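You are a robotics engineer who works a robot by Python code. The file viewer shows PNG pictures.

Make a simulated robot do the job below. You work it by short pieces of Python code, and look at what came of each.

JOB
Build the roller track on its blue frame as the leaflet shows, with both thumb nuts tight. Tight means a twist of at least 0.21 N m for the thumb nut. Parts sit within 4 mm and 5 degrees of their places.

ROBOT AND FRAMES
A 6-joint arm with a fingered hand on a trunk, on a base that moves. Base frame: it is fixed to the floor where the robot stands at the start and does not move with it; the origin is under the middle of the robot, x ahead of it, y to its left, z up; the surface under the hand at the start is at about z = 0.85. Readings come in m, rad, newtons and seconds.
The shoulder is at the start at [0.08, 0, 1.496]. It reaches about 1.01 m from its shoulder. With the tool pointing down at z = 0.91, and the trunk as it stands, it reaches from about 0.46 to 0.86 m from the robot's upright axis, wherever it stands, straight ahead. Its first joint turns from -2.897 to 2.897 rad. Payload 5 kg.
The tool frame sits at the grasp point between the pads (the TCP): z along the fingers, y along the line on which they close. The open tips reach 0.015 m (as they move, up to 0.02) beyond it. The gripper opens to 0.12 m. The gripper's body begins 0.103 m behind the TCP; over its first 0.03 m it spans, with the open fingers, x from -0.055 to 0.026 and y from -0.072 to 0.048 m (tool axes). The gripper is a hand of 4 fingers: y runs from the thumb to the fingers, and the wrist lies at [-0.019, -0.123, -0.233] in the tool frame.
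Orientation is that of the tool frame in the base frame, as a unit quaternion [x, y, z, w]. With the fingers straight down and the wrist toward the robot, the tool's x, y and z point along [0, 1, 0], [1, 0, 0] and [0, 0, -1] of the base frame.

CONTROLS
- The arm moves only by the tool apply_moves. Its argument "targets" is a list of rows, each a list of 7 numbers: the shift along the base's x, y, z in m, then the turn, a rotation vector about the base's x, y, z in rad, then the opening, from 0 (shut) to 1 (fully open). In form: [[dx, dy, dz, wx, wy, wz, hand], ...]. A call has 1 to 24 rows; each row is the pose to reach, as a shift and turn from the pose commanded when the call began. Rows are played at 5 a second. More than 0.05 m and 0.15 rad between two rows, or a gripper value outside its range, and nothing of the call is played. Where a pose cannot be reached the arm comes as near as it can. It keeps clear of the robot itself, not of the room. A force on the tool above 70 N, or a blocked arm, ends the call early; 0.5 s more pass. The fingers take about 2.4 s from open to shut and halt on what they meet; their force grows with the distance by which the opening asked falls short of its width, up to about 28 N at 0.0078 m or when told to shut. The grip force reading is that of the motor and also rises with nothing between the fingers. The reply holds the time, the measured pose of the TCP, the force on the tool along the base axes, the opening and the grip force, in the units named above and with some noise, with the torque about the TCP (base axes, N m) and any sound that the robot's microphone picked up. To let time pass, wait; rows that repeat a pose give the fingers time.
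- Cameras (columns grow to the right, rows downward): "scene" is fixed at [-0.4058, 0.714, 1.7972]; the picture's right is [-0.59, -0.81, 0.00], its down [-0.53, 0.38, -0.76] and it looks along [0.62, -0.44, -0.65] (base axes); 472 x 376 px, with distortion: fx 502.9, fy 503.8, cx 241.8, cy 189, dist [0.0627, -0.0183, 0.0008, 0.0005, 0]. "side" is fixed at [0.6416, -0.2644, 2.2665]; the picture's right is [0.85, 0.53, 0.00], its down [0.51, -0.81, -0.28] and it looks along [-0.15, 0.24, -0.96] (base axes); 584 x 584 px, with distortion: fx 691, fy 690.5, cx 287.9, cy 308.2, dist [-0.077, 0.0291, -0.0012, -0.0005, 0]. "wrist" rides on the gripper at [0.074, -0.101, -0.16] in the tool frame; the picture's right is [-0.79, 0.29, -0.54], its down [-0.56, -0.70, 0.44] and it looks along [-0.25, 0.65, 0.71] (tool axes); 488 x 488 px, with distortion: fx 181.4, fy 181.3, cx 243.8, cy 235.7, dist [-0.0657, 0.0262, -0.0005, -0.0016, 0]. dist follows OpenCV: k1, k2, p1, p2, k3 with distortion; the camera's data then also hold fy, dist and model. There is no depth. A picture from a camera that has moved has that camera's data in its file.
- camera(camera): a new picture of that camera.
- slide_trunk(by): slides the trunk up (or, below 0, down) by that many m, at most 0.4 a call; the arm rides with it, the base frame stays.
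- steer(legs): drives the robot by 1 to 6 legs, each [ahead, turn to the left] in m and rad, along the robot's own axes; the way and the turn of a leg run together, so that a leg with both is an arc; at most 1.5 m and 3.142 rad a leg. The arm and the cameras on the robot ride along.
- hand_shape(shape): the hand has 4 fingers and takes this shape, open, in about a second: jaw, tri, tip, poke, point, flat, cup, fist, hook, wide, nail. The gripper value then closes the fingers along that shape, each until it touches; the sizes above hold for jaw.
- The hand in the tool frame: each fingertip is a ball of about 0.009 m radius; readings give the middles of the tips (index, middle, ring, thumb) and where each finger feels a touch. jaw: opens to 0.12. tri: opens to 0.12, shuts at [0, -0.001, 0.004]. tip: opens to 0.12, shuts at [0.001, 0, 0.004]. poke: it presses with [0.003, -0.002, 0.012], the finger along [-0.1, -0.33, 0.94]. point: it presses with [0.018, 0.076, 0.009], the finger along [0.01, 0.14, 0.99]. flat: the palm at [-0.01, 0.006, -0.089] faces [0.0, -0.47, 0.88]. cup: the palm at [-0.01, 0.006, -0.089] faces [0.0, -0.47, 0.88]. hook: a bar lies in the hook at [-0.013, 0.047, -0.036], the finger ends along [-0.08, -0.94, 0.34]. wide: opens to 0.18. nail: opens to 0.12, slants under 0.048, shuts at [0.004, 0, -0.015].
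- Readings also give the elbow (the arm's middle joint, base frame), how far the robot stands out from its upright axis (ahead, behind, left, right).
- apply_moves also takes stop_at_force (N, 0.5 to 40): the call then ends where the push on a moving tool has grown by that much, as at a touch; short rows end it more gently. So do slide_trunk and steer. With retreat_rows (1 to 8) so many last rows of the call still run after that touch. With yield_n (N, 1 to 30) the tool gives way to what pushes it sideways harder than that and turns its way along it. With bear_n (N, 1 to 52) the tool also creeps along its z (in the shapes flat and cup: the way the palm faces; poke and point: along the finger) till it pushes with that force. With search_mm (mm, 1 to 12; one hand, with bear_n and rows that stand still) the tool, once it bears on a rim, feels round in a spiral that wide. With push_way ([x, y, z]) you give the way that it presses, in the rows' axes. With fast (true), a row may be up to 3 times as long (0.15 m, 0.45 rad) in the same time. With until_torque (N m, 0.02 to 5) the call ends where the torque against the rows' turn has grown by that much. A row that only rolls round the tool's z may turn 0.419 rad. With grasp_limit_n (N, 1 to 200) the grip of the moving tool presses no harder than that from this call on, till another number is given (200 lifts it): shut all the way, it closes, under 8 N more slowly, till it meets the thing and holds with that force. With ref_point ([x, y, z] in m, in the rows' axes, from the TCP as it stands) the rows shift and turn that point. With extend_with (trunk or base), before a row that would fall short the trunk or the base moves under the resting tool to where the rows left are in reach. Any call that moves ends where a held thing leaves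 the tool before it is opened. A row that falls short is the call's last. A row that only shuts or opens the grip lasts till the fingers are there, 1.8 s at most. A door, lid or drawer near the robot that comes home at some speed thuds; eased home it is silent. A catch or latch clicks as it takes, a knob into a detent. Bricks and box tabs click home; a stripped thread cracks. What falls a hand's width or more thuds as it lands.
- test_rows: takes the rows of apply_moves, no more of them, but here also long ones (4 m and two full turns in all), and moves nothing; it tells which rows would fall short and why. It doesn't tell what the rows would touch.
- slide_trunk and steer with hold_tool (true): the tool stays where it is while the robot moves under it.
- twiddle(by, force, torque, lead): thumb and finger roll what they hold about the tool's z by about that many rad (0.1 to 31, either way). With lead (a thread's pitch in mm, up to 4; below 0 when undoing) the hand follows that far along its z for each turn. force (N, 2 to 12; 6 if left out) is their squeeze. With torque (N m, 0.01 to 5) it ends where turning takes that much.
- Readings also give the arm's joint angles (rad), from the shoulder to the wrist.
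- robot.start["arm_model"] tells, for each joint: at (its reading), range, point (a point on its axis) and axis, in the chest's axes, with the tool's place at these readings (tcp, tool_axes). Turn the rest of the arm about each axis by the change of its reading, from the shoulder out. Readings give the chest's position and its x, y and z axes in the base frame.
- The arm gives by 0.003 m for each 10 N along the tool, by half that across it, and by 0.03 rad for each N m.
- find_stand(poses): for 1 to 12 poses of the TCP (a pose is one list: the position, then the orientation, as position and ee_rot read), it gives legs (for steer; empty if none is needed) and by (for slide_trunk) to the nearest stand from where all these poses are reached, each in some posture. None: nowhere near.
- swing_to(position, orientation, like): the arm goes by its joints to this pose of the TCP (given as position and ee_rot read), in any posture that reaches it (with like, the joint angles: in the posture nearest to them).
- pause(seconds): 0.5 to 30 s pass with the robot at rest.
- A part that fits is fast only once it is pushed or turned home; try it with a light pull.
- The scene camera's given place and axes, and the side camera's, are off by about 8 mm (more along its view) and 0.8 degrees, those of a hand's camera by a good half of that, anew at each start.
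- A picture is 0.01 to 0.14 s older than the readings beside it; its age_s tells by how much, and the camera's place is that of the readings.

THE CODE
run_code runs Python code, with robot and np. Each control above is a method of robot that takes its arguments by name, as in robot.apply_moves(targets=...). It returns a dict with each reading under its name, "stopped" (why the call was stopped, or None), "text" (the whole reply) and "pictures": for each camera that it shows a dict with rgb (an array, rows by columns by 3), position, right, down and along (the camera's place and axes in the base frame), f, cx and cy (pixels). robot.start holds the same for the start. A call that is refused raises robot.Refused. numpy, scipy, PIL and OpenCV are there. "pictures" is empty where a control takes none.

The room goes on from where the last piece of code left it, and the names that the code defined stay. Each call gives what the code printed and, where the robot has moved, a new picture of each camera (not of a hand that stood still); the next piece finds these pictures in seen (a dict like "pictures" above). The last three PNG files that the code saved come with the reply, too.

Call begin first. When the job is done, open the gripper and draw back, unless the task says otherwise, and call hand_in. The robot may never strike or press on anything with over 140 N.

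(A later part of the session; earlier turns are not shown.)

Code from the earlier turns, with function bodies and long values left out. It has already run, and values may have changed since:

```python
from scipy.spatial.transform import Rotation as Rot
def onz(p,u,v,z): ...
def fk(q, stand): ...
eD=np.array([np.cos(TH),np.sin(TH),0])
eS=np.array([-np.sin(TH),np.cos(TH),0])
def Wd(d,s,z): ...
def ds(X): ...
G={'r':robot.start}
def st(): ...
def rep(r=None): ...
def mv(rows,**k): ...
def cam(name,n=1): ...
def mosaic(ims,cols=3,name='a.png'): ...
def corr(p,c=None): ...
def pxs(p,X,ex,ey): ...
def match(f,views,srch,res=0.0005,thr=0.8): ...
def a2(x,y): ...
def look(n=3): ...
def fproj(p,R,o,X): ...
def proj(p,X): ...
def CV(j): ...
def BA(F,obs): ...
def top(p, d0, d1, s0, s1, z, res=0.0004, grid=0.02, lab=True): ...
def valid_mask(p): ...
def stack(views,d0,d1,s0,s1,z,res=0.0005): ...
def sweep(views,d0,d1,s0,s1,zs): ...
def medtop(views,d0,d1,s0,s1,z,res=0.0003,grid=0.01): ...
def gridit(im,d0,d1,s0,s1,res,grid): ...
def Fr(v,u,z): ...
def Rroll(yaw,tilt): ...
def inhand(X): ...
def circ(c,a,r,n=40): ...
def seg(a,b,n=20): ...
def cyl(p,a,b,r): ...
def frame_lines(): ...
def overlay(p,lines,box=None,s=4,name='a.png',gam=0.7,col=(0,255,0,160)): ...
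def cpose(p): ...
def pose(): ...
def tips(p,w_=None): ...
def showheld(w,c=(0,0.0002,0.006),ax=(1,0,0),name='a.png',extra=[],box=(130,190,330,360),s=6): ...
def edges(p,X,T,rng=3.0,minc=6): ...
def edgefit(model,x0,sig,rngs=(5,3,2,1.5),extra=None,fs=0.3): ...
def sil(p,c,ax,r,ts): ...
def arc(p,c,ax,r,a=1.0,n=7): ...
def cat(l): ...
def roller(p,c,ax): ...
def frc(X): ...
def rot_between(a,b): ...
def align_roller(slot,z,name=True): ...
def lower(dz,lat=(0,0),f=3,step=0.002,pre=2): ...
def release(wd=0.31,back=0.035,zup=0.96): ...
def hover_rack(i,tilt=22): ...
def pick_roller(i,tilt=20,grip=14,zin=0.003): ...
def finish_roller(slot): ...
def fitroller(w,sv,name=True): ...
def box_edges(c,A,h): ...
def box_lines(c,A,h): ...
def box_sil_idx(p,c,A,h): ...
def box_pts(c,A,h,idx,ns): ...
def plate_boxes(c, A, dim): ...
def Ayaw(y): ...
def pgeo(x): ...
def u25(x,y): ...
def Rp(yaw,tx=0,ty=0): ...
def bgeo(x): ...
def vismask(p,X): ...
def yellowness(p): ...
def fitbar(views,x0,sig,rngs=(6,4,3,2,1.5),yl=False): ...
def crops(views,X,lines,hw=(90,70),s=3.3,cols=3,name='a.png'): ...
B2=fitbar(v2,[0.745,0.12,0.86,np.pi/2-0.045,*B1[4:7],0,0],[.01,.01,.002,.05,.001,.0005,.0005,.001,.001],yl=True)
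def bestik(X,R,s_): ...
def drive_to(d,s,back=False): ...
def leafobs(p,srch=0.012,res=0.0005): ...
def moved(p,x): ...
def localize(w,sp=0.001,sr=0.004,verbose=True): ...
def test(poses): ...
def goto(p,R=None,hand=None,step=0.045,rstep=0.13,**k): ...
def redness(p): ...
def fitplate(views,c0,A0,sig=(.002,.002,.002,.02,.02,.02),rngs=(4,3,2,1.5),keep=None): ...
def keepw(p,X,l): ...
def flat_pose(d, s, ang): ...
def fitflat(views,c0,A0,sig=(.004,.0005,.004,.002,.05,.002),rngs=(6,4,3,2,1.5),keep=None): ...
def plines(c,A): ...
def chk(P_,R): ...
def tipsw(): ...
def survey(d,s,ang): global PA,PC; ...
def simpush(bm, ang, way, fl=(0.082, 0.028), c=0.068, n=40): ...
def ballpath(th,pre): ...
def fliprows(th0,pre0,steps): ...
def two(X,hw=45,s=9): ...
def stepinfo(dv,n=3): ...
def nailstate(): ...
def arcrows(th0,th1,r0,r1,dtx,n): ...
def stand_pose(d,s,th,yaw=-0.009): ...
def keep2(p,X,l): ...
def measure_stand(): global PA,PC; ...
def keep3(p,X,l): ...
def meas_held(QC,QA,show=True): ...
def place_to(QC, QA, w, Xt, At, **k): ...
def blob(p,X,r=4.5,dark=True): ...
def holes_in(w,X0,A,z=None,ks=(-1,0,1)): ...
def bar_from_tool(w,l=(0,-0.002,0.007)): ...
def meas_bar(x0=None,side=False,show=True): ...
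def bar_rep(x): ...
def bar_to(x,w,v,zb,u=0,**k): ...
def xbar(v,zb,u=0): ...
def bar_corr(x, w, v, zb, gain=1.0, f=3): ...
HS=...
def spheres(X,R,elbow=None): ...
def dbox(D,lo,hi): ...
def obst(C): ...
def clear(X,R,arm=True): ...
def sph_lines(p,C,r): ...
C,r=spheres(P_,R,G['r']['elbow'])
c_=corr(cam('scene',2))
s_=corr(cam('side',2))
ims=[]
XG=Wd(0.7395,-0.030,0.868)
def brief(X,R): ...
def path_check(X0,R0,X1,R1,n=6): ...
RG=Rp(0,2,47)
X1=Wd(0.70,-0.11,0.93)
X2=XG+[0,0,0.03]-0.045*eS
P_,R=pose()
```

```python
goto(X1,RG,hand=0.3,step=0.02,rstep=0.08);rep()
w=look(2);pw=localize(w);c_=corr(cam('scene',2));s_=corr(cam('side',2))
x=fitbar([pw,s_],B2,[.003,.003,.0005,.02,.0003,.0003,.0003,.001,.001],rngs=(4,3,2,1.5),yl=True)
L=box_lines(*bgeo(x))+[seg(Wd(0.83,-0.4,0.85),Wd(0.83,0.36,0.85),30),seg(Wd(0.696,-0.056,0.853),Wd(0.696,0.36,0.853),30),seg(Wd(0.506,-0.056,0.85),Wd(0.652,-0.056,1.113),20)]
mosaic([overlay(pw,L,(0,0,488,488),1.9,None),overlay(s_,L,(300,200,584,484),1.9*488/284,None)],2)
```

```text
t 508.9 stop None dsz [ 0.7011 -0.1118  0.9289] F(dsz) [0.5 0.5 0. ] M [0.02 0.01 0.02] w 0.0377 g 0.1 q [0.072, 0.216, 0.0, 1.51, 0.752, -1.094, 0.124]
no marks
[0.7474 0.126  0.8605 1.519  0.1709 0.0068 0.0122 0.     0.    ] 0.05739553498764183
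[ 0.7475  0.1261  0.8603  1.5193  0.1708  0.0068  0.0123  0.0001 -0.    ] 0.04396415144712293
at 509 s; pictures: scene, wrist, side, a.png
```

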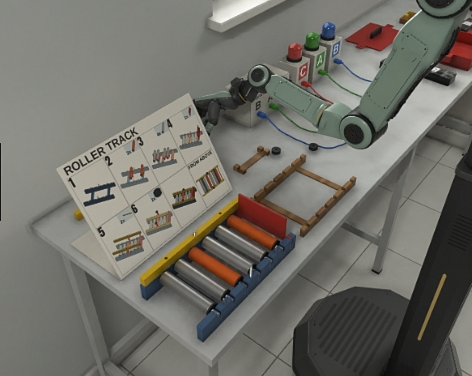

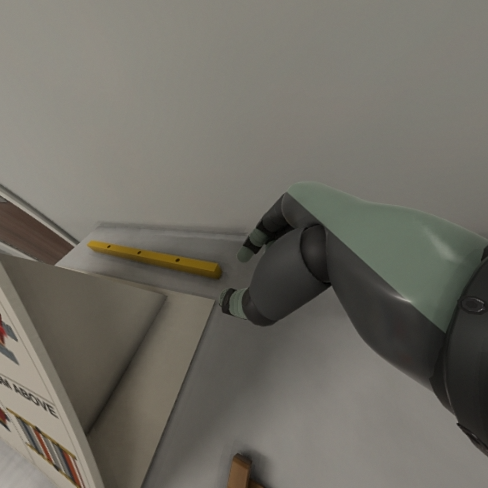

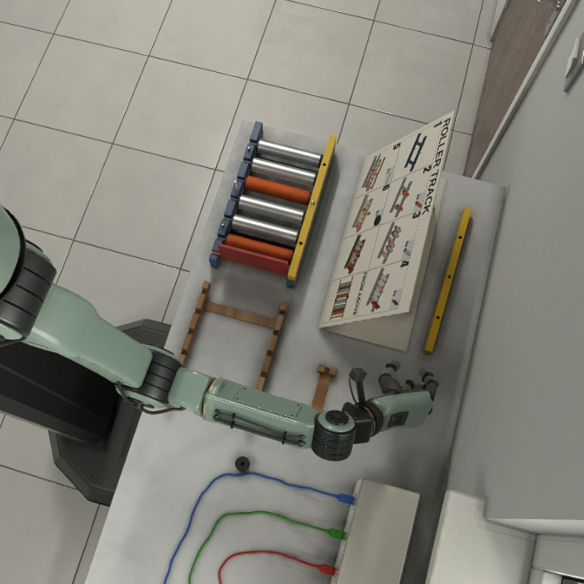

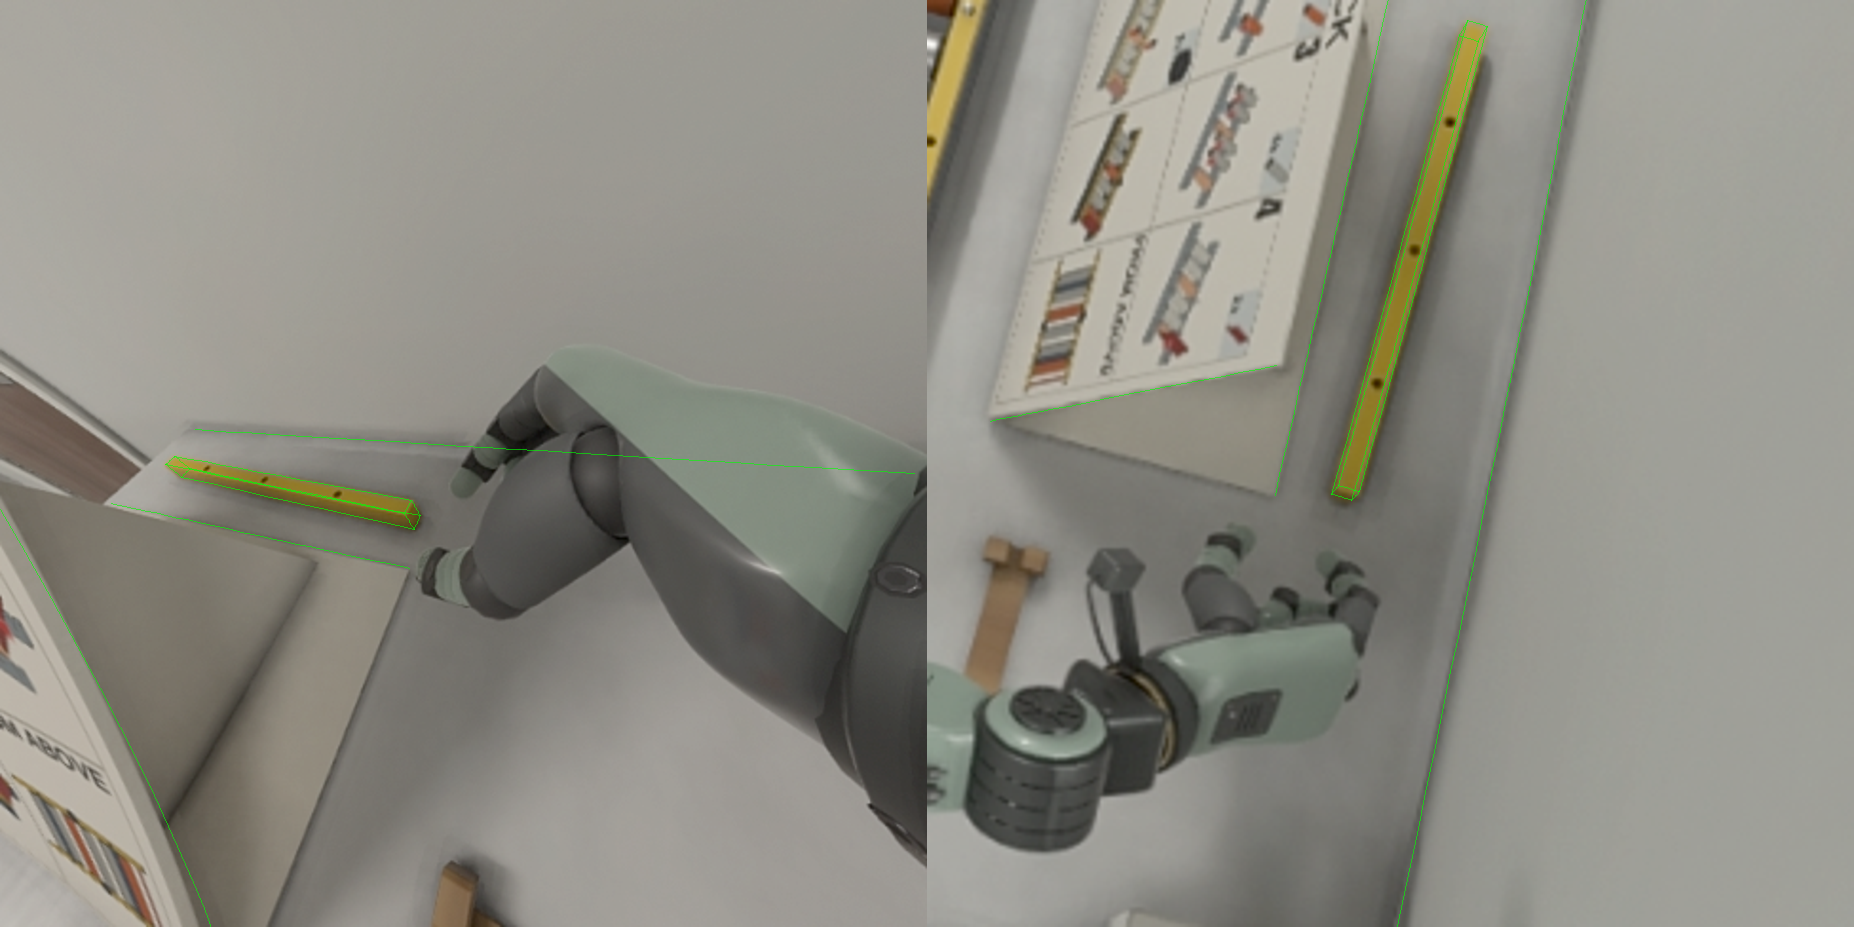

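```python
print('gusset',ds(onz(pw,167,295,0.854)),ds(onz(pw,90,432,0.854)))
B2=x.copy();XG=Wd(0.7405,-0.029,0.867)
X2=XG+[0,0,0.022]-0.045*eS
goto(X2,RG,step=0.01,stop_at_force=3);rep()
if not G['r']['stopped']:
    goto(XG,RG,step=0.005,stop_at_force=2.5);rep()
print(tipsw())
pw=corr(look(2));s_=corr(cam('side',2))
mosaic([overlay(pw,[],(150,180,330,360),5,None),overlay(s_,[],(350,290,470,410),7.5,None)],2)
```

```text
gusset [0.6855 0.0269 0.854 ] [0.5298 0.0237 0.854 ]
t 512.6 stop None dsz [ 0.7397 -0.0733  0.8883] F(dsz) [-0.1  0.4  1.4] M [ 0.03 -0.02  0.01] w 0.0377 g 0.0 q [-0.003, 0.325, 0.0, 1.234, 0.796, -0.918, 0.044]
t 515.1 stop None dsz [ 0.7411 -0.0314  0.8687] F(dsz) [-1.3  0.4  0. ] M [-0.   -0.01  0.02] w 0.0377 g 0.1 q [-0.089, 0.344, 0.0, 1.143, 0.792, -0.806, 0.054]
[[ 0.7688 -0.0275  0.8629]
 [ 0.7368 -0.0806  0.8971]
 [ 0.7334 -0.1018  0.8882]
 [ 0.7122 -0.0289  0.8665]]
at 516 s; pictures: scene, wrist, side, a.png
```

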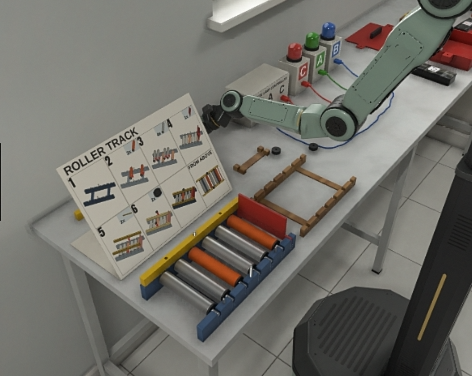

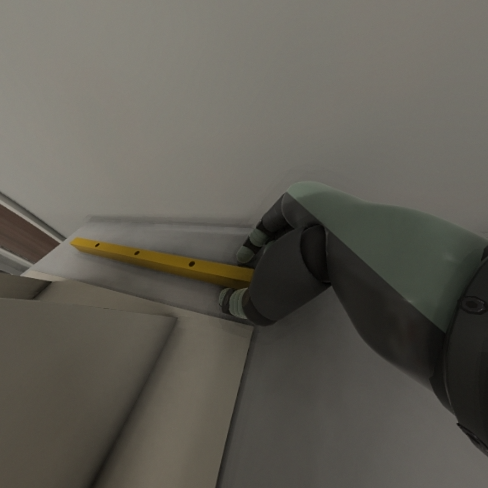

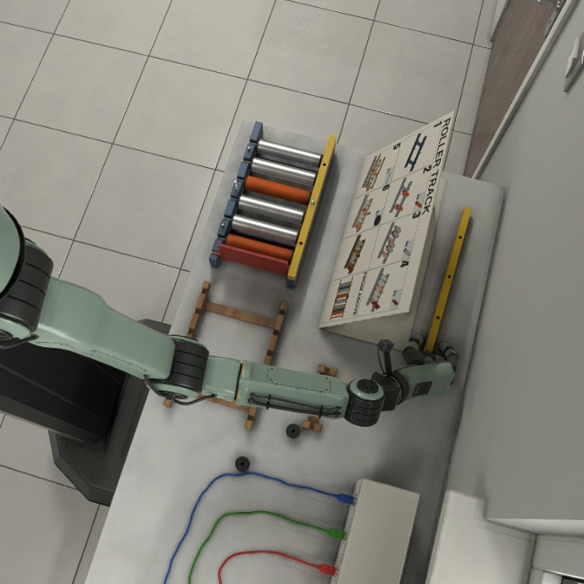

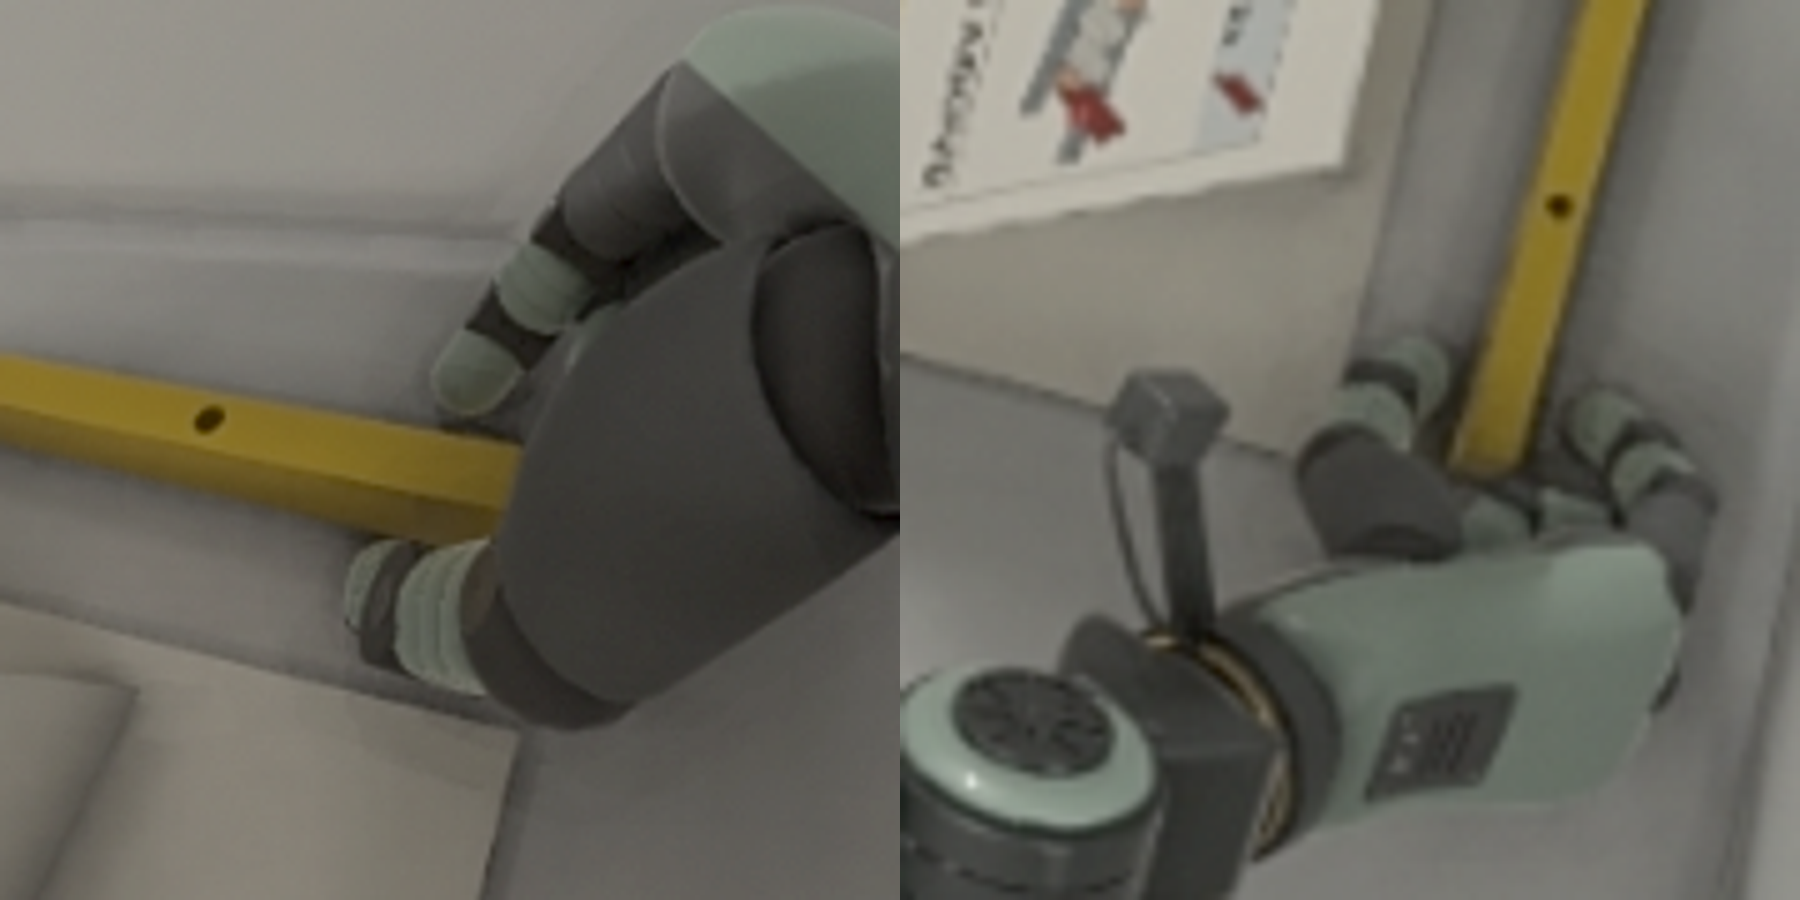

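```python
mv([[0,0,0,0,0,0,0.2]]*2,grasp_limit_n=7)
mv([[0,0,0,0,0,0,0.0]]*3,grasp_limit_n=7);rep();print(G['r']['fingertips'],G['r'].get('touch'))
if G['r'].get('touch') and G['r']['touch'][0] and G['r']['touch'][3]:
    p,R=pose();goto(p-0.06*eS-0.002*eD+[0,0,0.002],None,step=0.005,stop_at_force=5);rep();print(G['r'].get('touch'))
pw=corr(look(2));s_=corr(cam('side',2))
mosaic([overlay(pw,[],(50,130,330,410),3.2,None),overlay(s_,[],(300,200,540,440),3.75,None)],2)
```

```text
t 518.8 stop None dsz [ 0.7409 -0.0313  0.8684] F(dsz) [ 0.3 -0.3 -0.7] M [ 0.01 -0.02  0.01] w 0.0103 g 7.3 q [-0.089, 0.342, 0.0, 1.143, 0.792, -0.806, 0.056]
[[0.0019, 0.0125, 0.0049], [-0.0107, -0.0047, -0.0658], [-0.0327, -0.0068, -0.0738], [-0.0004, -0.0161, 0.0033]] [[0.0019, 0.0064, 0.0044], None, None, [-0.0004, -0.0088, 0.0033]]
t 521.9 stop None dsz [ 0.7394 -0.0899  0.8701] F(dsz) [-0.4 -0.8  0.1] M [-0.01  0.01  0.01] w 0.0103 g 7.0 q [0.028, 0.328, 0.0, 1.171, 0.845, -0.901, -0.038]
[[0.0021, 0.0065, 0.0047], None, None, [0.0, -0.0081, 0.0031]]
Traceback (most recent call last):
  File "code109", line 6, in <module>
    mosaic([overlay(pw,[],(50,130,330,410),3.2,None),overlay(s_,[],(300,200,540,440),3.75,None)],2)
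    ~~~~~~^^^^^^^^^^^^^^^^^^^^^^^^^^^^^^^^^^^^^^^^^^^^^^^^^^^^^^^^^^^^^^^^^^^^^^^^^^^^^^^^^^^^^^^^^
  File "code8", line 24, in mosaic
    for i,im in enumerate(ims): M[i//cols*h:i//cols*h+im.shape[0],i%cols*w:i%cols*w+im.shape[1]]=im
                                ~^^^^^^^^^^^^^^^^^^^^^^^^^^^^^^^^^^^^^^^^^^^^^^^^^^^^^^^^^^^^^^^
ValueError: could not broadcast input array from shape (900,900,3) into shape (896,896,3)
at 522 s; pictures: scene, wrist, side
```

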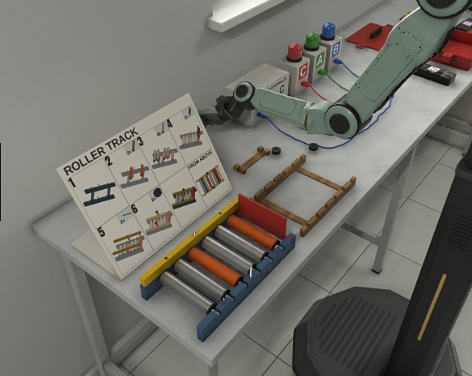

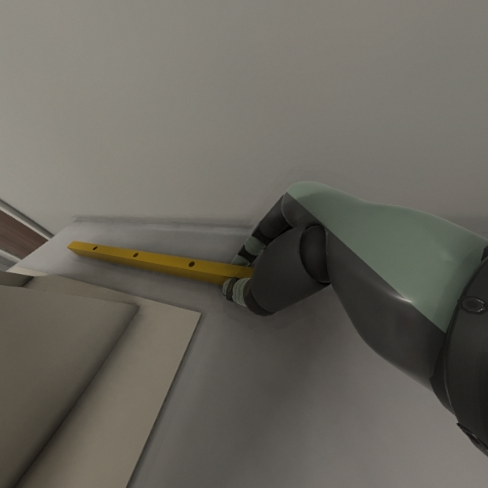

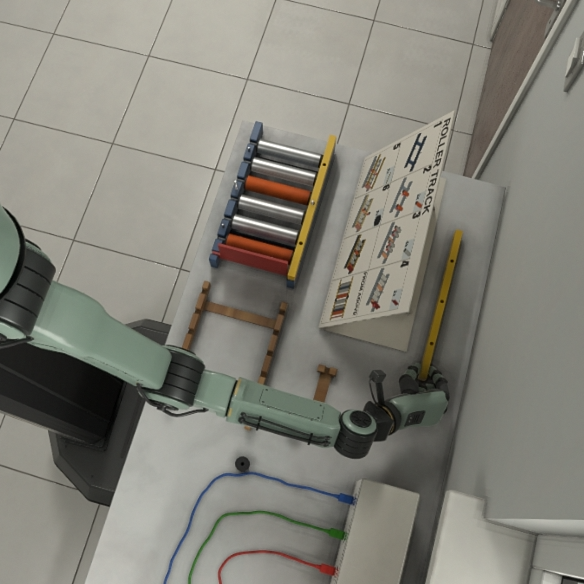

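```python
P_,R=pose()
Xa,Ra=Wd(0.733,-0.17,0.8705),Rp(0,1,22);Xb,Rb=Wd(0.726,-0.275,0.8705),Rp(0,0,-10)
print(path_check(P_,R,Xa,Ra));print(path_check(Xa,Ra,Xb,Rb));print(test([(Xa,Ra),(Xb,Rb)]))
for ty in (10,15,20,25): print(ty,brief(Wd(0.732,-0.122,0.869),Rp(0,0,ty)))
```

```text
{'foot': (0.025, 10, np.float64(0.0)), 'wall': (0.031, 2, np.float64(0.0)), 'ctl': (0.036, 17, np.float64(0.0)), 'table': (0.004, 0, np.float64(0.0))}
{'wall': (0.037, 2, np.float64(0.0)), 'ctl': (0.027, 8, np.float64(1.0)), 'table': (0.005, 0, np.float64(0.0))}
every row is in reach
fingertips at the last pose, as now bent (base frame): [[0.786, -0.054, 0.866], [0.771, -0.058, 0.941], [0.773, -0.078, 0.954], [0.758, -0.063, 0.868]]
10 ({'leaf': (-0.003, 18), 'wall': (0.039, 2), 'table': (0.004, 0)}, (array([-0.15,  0.31,  0.  ,  1.43,  0.03, -1.07,  0.23]), np.float64(0.0), np.float64(0.94)))
15 ({'leaf': (0.012, 18), 'wall': (0.039, 2), 'table': (0.004, 0)}, (array([-0.11,  0.3 ,  0.  ,  1.42,  0.14, -1.05,  0.2 ]), np.float64(0.0), np.float64(0.96)))
20 ({'leaf': (0.027, 18), 'wall': (0.039, 2), 'table': (0.004, 0)}, (array([-0.08,  0.29,  0.  ,  1.41,  0.25, -1.02,  0.17]), np.float64(0.0), np.float64(0.99)))
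25 ({'leaf': (0.043, 18), 'wall': (0.039, 2), 'table': (0.004, 0)}, (array([-0.04,  0.29,  0.  ,  1.39,  0.36, -1.  ,  0.13]), np.float64(0.0), np.float64(1.01)))
at 522 s; pictures: scene, wrist, side
```

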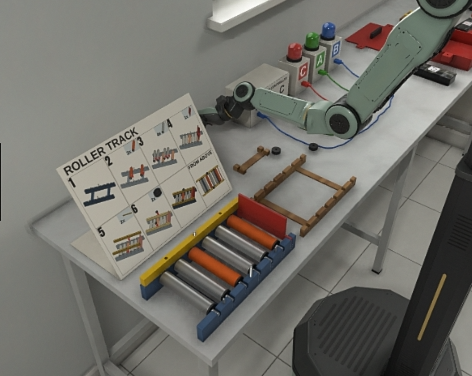

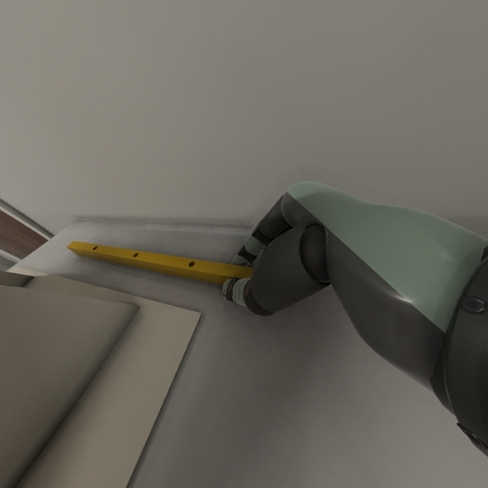

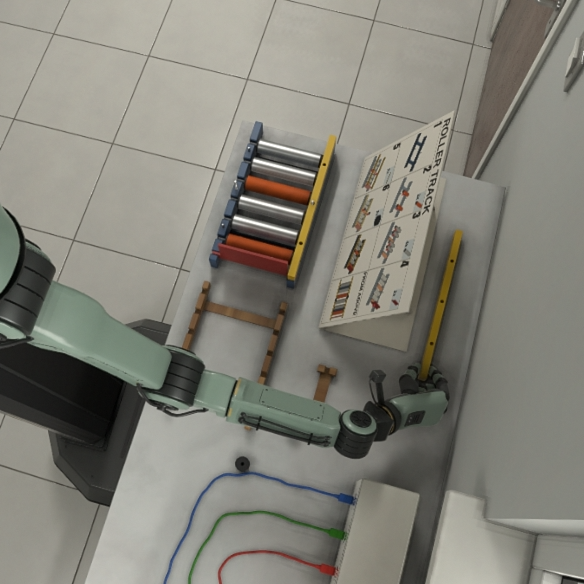

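```python
goto(Xa,Ra,step=0.005,rstep=0.03,stop_at_force=5);rep();print(G['r'].get('touch'))
s1=corr(cam('side',1))
if not G['r']['stopped'] and G['r']['touch'][0] and G['r']['touch'][3]:
    goto(Wd(0.727,-0.25,0.8705),Rp(0,0,-3),step=0.005,rstep=0.03,stop_at_force=5);rep();print(G['r'].get('touch'))
pw=corr(look(2));s_=corr(cam('side',2))
mosaic([overlay(pw,[],(30,110,330,410),3,None),overlay(s_,[],(260,250,560,550),3,None)],2)
```

```text
t 526.2 stop None dsz [ 0.7321 -0.171   0.8722] F(dsz) [-0.3 -0.  -0.9] M [ 0.04 -0.02  0.  ] w 0.0115 g 6.8 q [0.035, 0.297, 0.0, 1.408, 0.356, -1.075, 0.056]
[[0.0023, 0.0058, 0.0049], None, None, [0.0009, -0.0094, 0.003]]
t 529.9 stop None dsz [ 0.7267 -0.2508  0.8709] F(dsz) [ 0.3 -0.1 -0.3] M [ 0.02 -0.01 -0.02] w 0.0115 g 6.8 q [-0.003, 0.272, 0.0, 1.506, -0.061, -1.129, 0.016]
[[0.0021, 0.0052, 0.0048], None, None, [0.0012, -0.0087, 0.0039]]
at 530 s; pictures: scene, wrist, side, a.png
```

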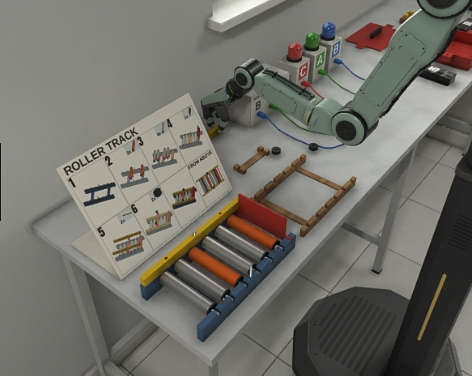

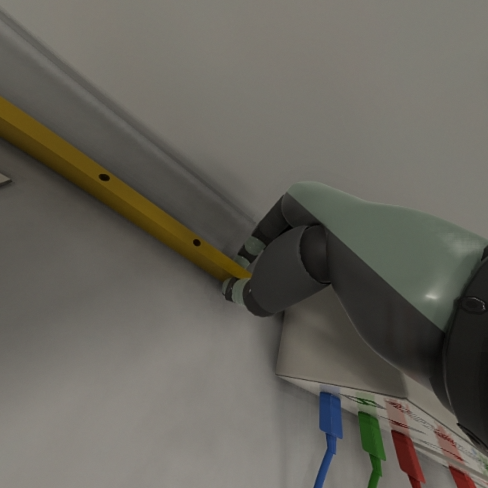

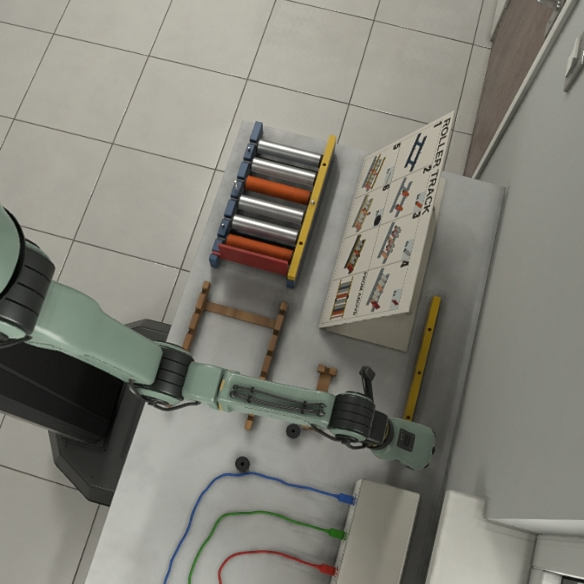

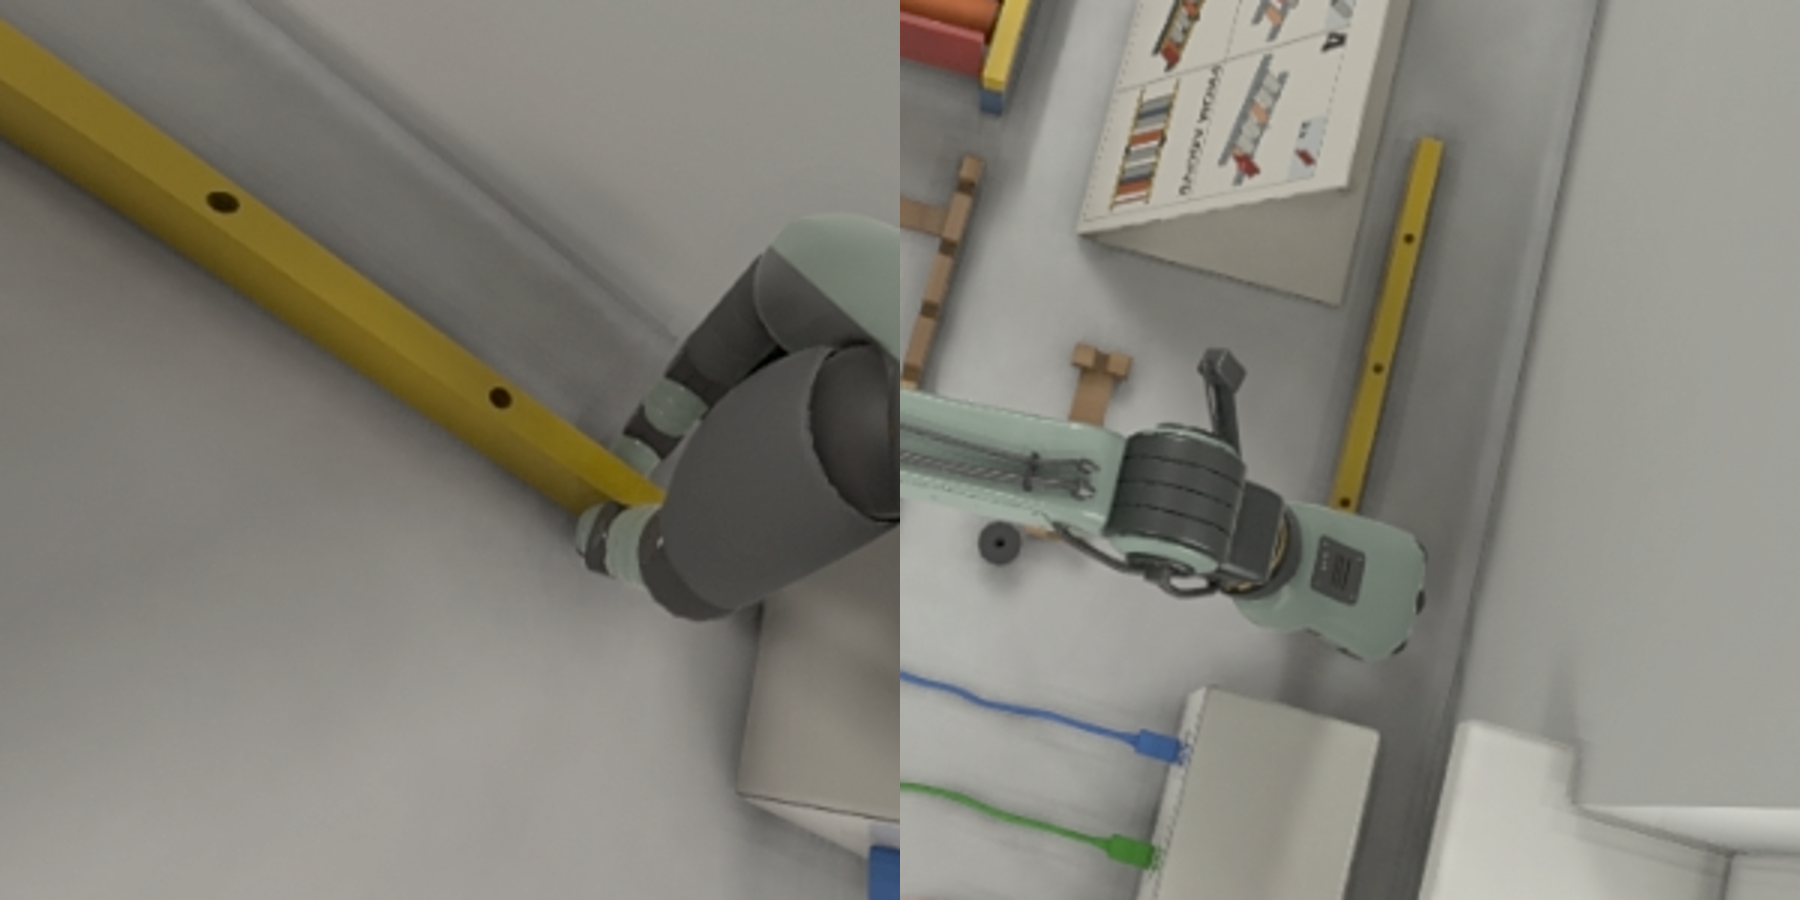

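```python
p,R=pose();goto(p-[0,0,0.0015],None,step=0.002,stop_at_force=2)
mv([[0,0,0,0,0,0,0.17]]*2);mv([[0,0,0,0,0,0,0.3]]*2);rep()
goto(Wd(0.728,-0.25,0.90),Rp(0),step=0.008);goto(Wd(0.730,-0.19,0.90),Rp(0,0,3),step=0.015);rep()
x0=B2.copy();x0[:4]=[0.733,-0.097,0.862,1.53]
w=look(2);pw=localize(w);s_=corr(cam('side',2))
B2=fitbar([pw,s_],x0,[.005,.005,.0005,.03,.0003,.0003,.0003,.001,.001],rngs=(6,4,3,2,1.5),yl=True)
c,A,h=bgeo(B2);print([ds(c+A[:,0]*k) for k in(-0.172,0,0.172)])
for k in (-1,0,1):
    X=c+A[:,0]*k*0.0964+A[:,2]*h[2]
    for nm,p,r_ in (('w',pw,5.5),('si',s_,3.2)):
        uv,n=blob(p,X,r_);print(k,nm,ds(onz(p,*uv,0.874)),round(n,1))
L=box_lines(c,A,h)+box_lines(Wd(0.7125,-0.45,0.9085),Ayaw(0),np.array([0.0525,0.106,0.0585]))
mosaic([overlay(pw,L,(30,110,330,410),3,None),overlay(s_,L,(260,250,560,550),3,None)],2)
```

```text
t 533.7 stop None dsz [ 0.7267 -0.2509  0.8685] F(dsz) [ 0.1 -0.9  0.7] M [-0.01  0.02 -0.01] w 0.0335 g 0.0 q [-0.003, 0.272, 0.0, 1.501, -0.063, -1.126, 0.017]
t 536.2 stop None dsz [ 0.7284 -0.1894  0.8992] F(dsz) [0.1 0.2 0.3] M [-0.01  0.01  0.01] w 0.0335 g 0.0 q [-0.077, 0.295, 0.0, 1.553, -0.017, -1.206, 0.122]
no marks
[ 0.7294 -0.0965  0.8571  1.5579  0.1709  0.0066  0.0134  0.0002 -0.    ] 0.03635010914046516
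[ 0.7294 -0.0965  0.8571  1.558   0.1709  0.0065  0.0135  0.0003 -0.    ] 0.029069712998497366
[array([ 0.7272, -0.2684,  0.8571]), array([ 0.7294, -0.0965,  0.8571]), array([0.7316, 0.0755, 0.857 ])]
-1 w [ 0.7218 -0.1953  0.874 ] 36.0
-1 si [ 0.7282 -0.1948  0.874 ] 10.3
0 w [ 0.7267 -0.0982  0.874 ] 28.2
0 si [ 0.7277 -0.0985  0.874 ] 6.6
1 w [ 0.7277 -0.0027  0.874 ] 37.7
1 si [ 0.7291 -0.0022  0.874 ] 5.4
at 537 s; pictures: scene, wrist, side, a.png
```

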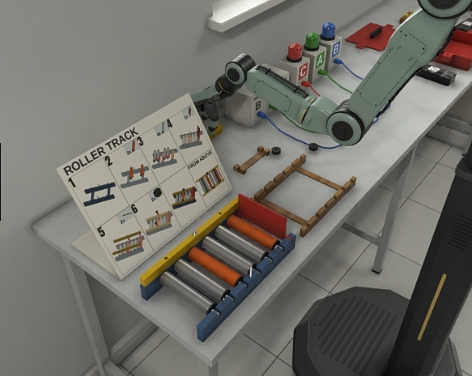

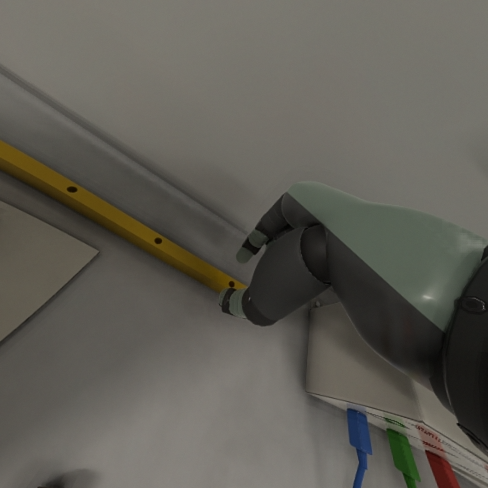

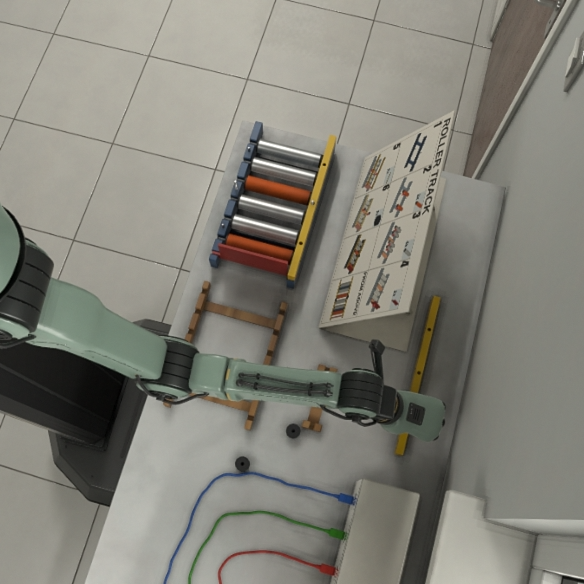

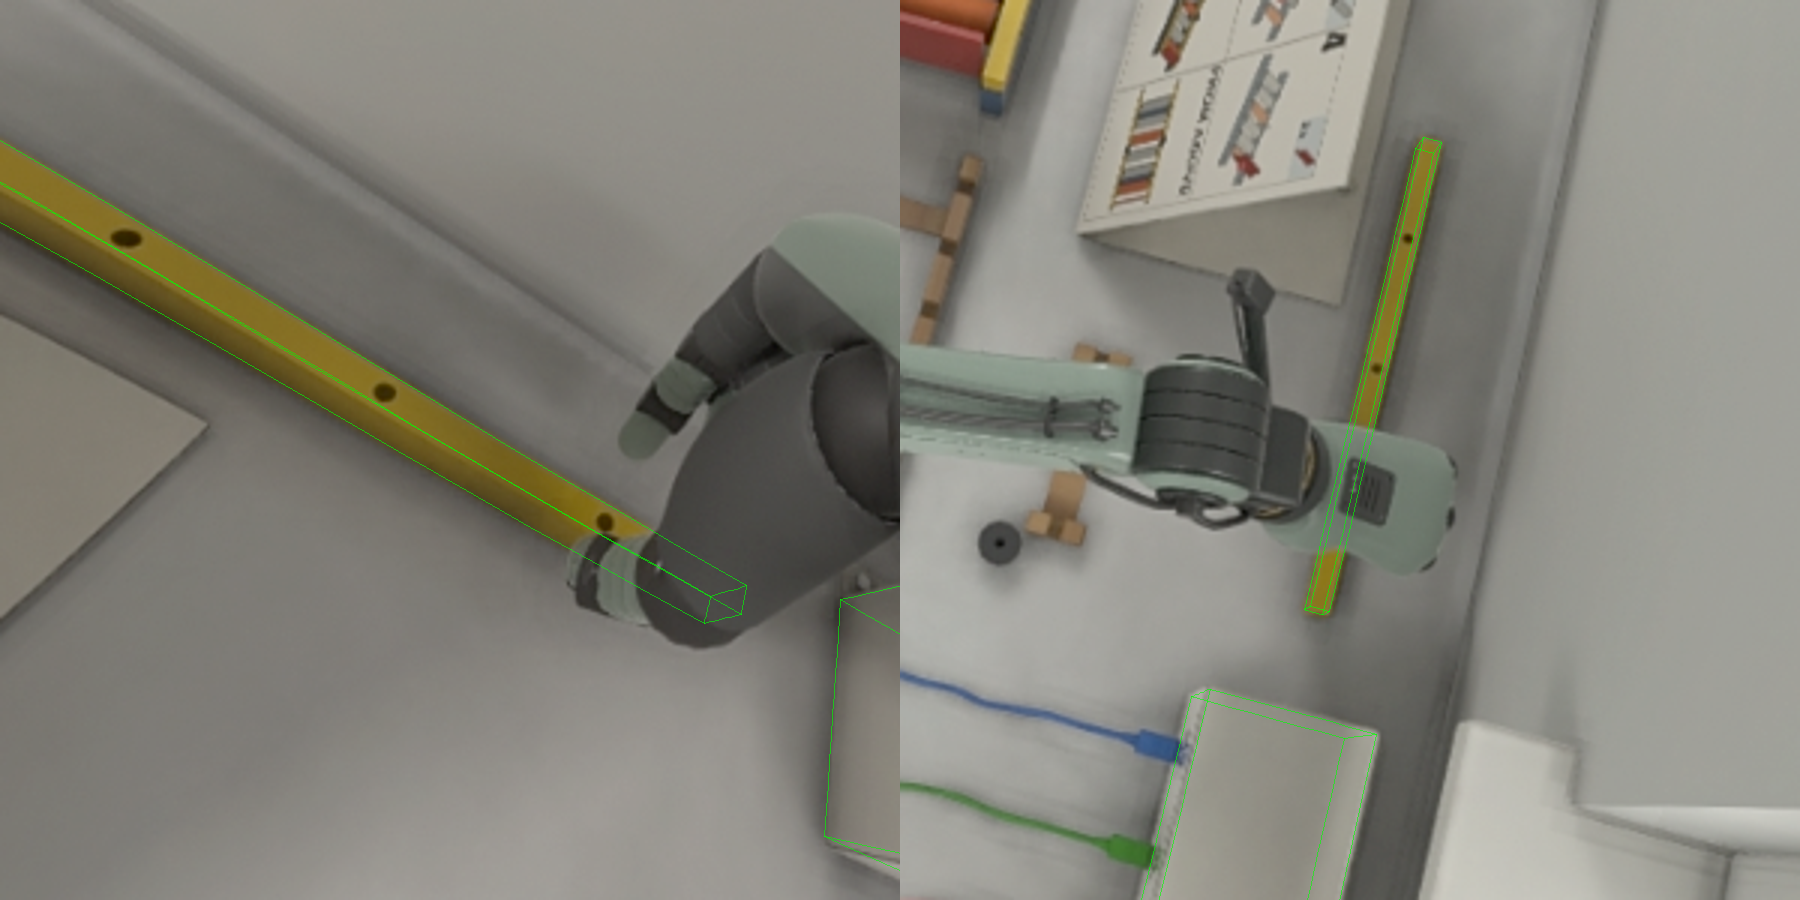

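```python
goto(Wd(0.7285,-0.185,0.870),Rp(0,0,3),step=0.005,stop_at_force=2.5);rep()
mv([[0,0,0,0,0,0,0.2]]*2,grasp_limit_n=7)
mv([[0,0,0,0,0,0,0.0]]*3,grasp_limit_n=7);rep();print(G['r'].get('touch'))
if G['r'].get('touch') and G['r']['touch'][0] and G['r']['touch'][3]:
    p,R=pose();goto(p-0.053*eS-0.003*eD,None,step=0.005,stop_at_force=3);rep();print(G['r'].get('touch'))
mv([[0,0,0,0,0,0,0.17]]*2);mv([[0,0,0,0,0,0,0.3]]*2);rep()
p,R=pose();goto(p+[0,0,0.04],None,step=0.008);rep()
Xs=Wd(0.70,-0.205,0.93);goto(Xs,Rp(0,0,8),step=0.015);rep()
pw=corr(look(2));s_=corr(cam('side',2))
mosaic([overlay(pw,[],(30,110,330,410),3,None),overlay(s_,[],(260,250,560,550),3,None)],2)
```

```text
t 538.4 stop None dsz [ 0.7293 -0.1862  0.8705] F(dsz) [ 0.5 -0.4  0.3] M [-0.    0.02 -0.02] w 0.0335 g 0.1 q [-0.087, 0.286, 0.0, 1.477, -0.03, -1.117, 0.133]
t 541.0 stop None dsz [ 0.7294 -0.1863  0.8704] F(dsz) [ 0.   0.  -0.4] M [-0.01  0.01  0.  ] w 0.0113 g 7.1 q [-0.087, 0.286, 0.0, 1.478, -0.031, -1.117, 0.133]
[[0.002, 0.0057, 0.0049], None, None, [-0.0001, -0.0086, 0.0025]]
t 543.5 stop None dsz [ 0.7254 -0.2392  0.8698] F(dsz) [-0.8  0.5 -0.6] M [ 0.    0.   -0.02] w 0.0105 g 7.2 q [0.021, 0.271, 0.0, 1.501, 0.044, -1.124, 0.014]
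[[0.0019, 0.0059, 0.0055], None, None, [0.0002, -0.0094, 0.0032]]
t 546.6 stop None dsz [ 0.7254 -0.2392  0.8699] F(dsz) [ 1.4 -0.2 -0.3] M [ 0.02 -0.02 -0.03] w 0.0368 g 0.1 q [0.021, 0.271, 0.0, 1.501, 0.042, -1.124, 0.016]
t 548.2 stop None dsz [ 0.7251 -0.238   0.9096] F(dsz) [1.  0.  0.1] M [0.01 0.01 0.01] w 0.0368 g 0.1 q [0.021, 0.284, 0.0, 1.599, 0.04, -1.236, 0.021]
t 549.4 stop None dsz [ 0.701  -0.2042  0.9312] F(dsz) [-0.4 -0.1  0.1] M [ 0.01 -0.01  0.02] w 0.0368 g 0.1 q [-0.009, 0.232, 0.0, 1.721, 0.094, -1.297, 0.089]
at 550 s; pictures: scene, wrist, side, a.png
```

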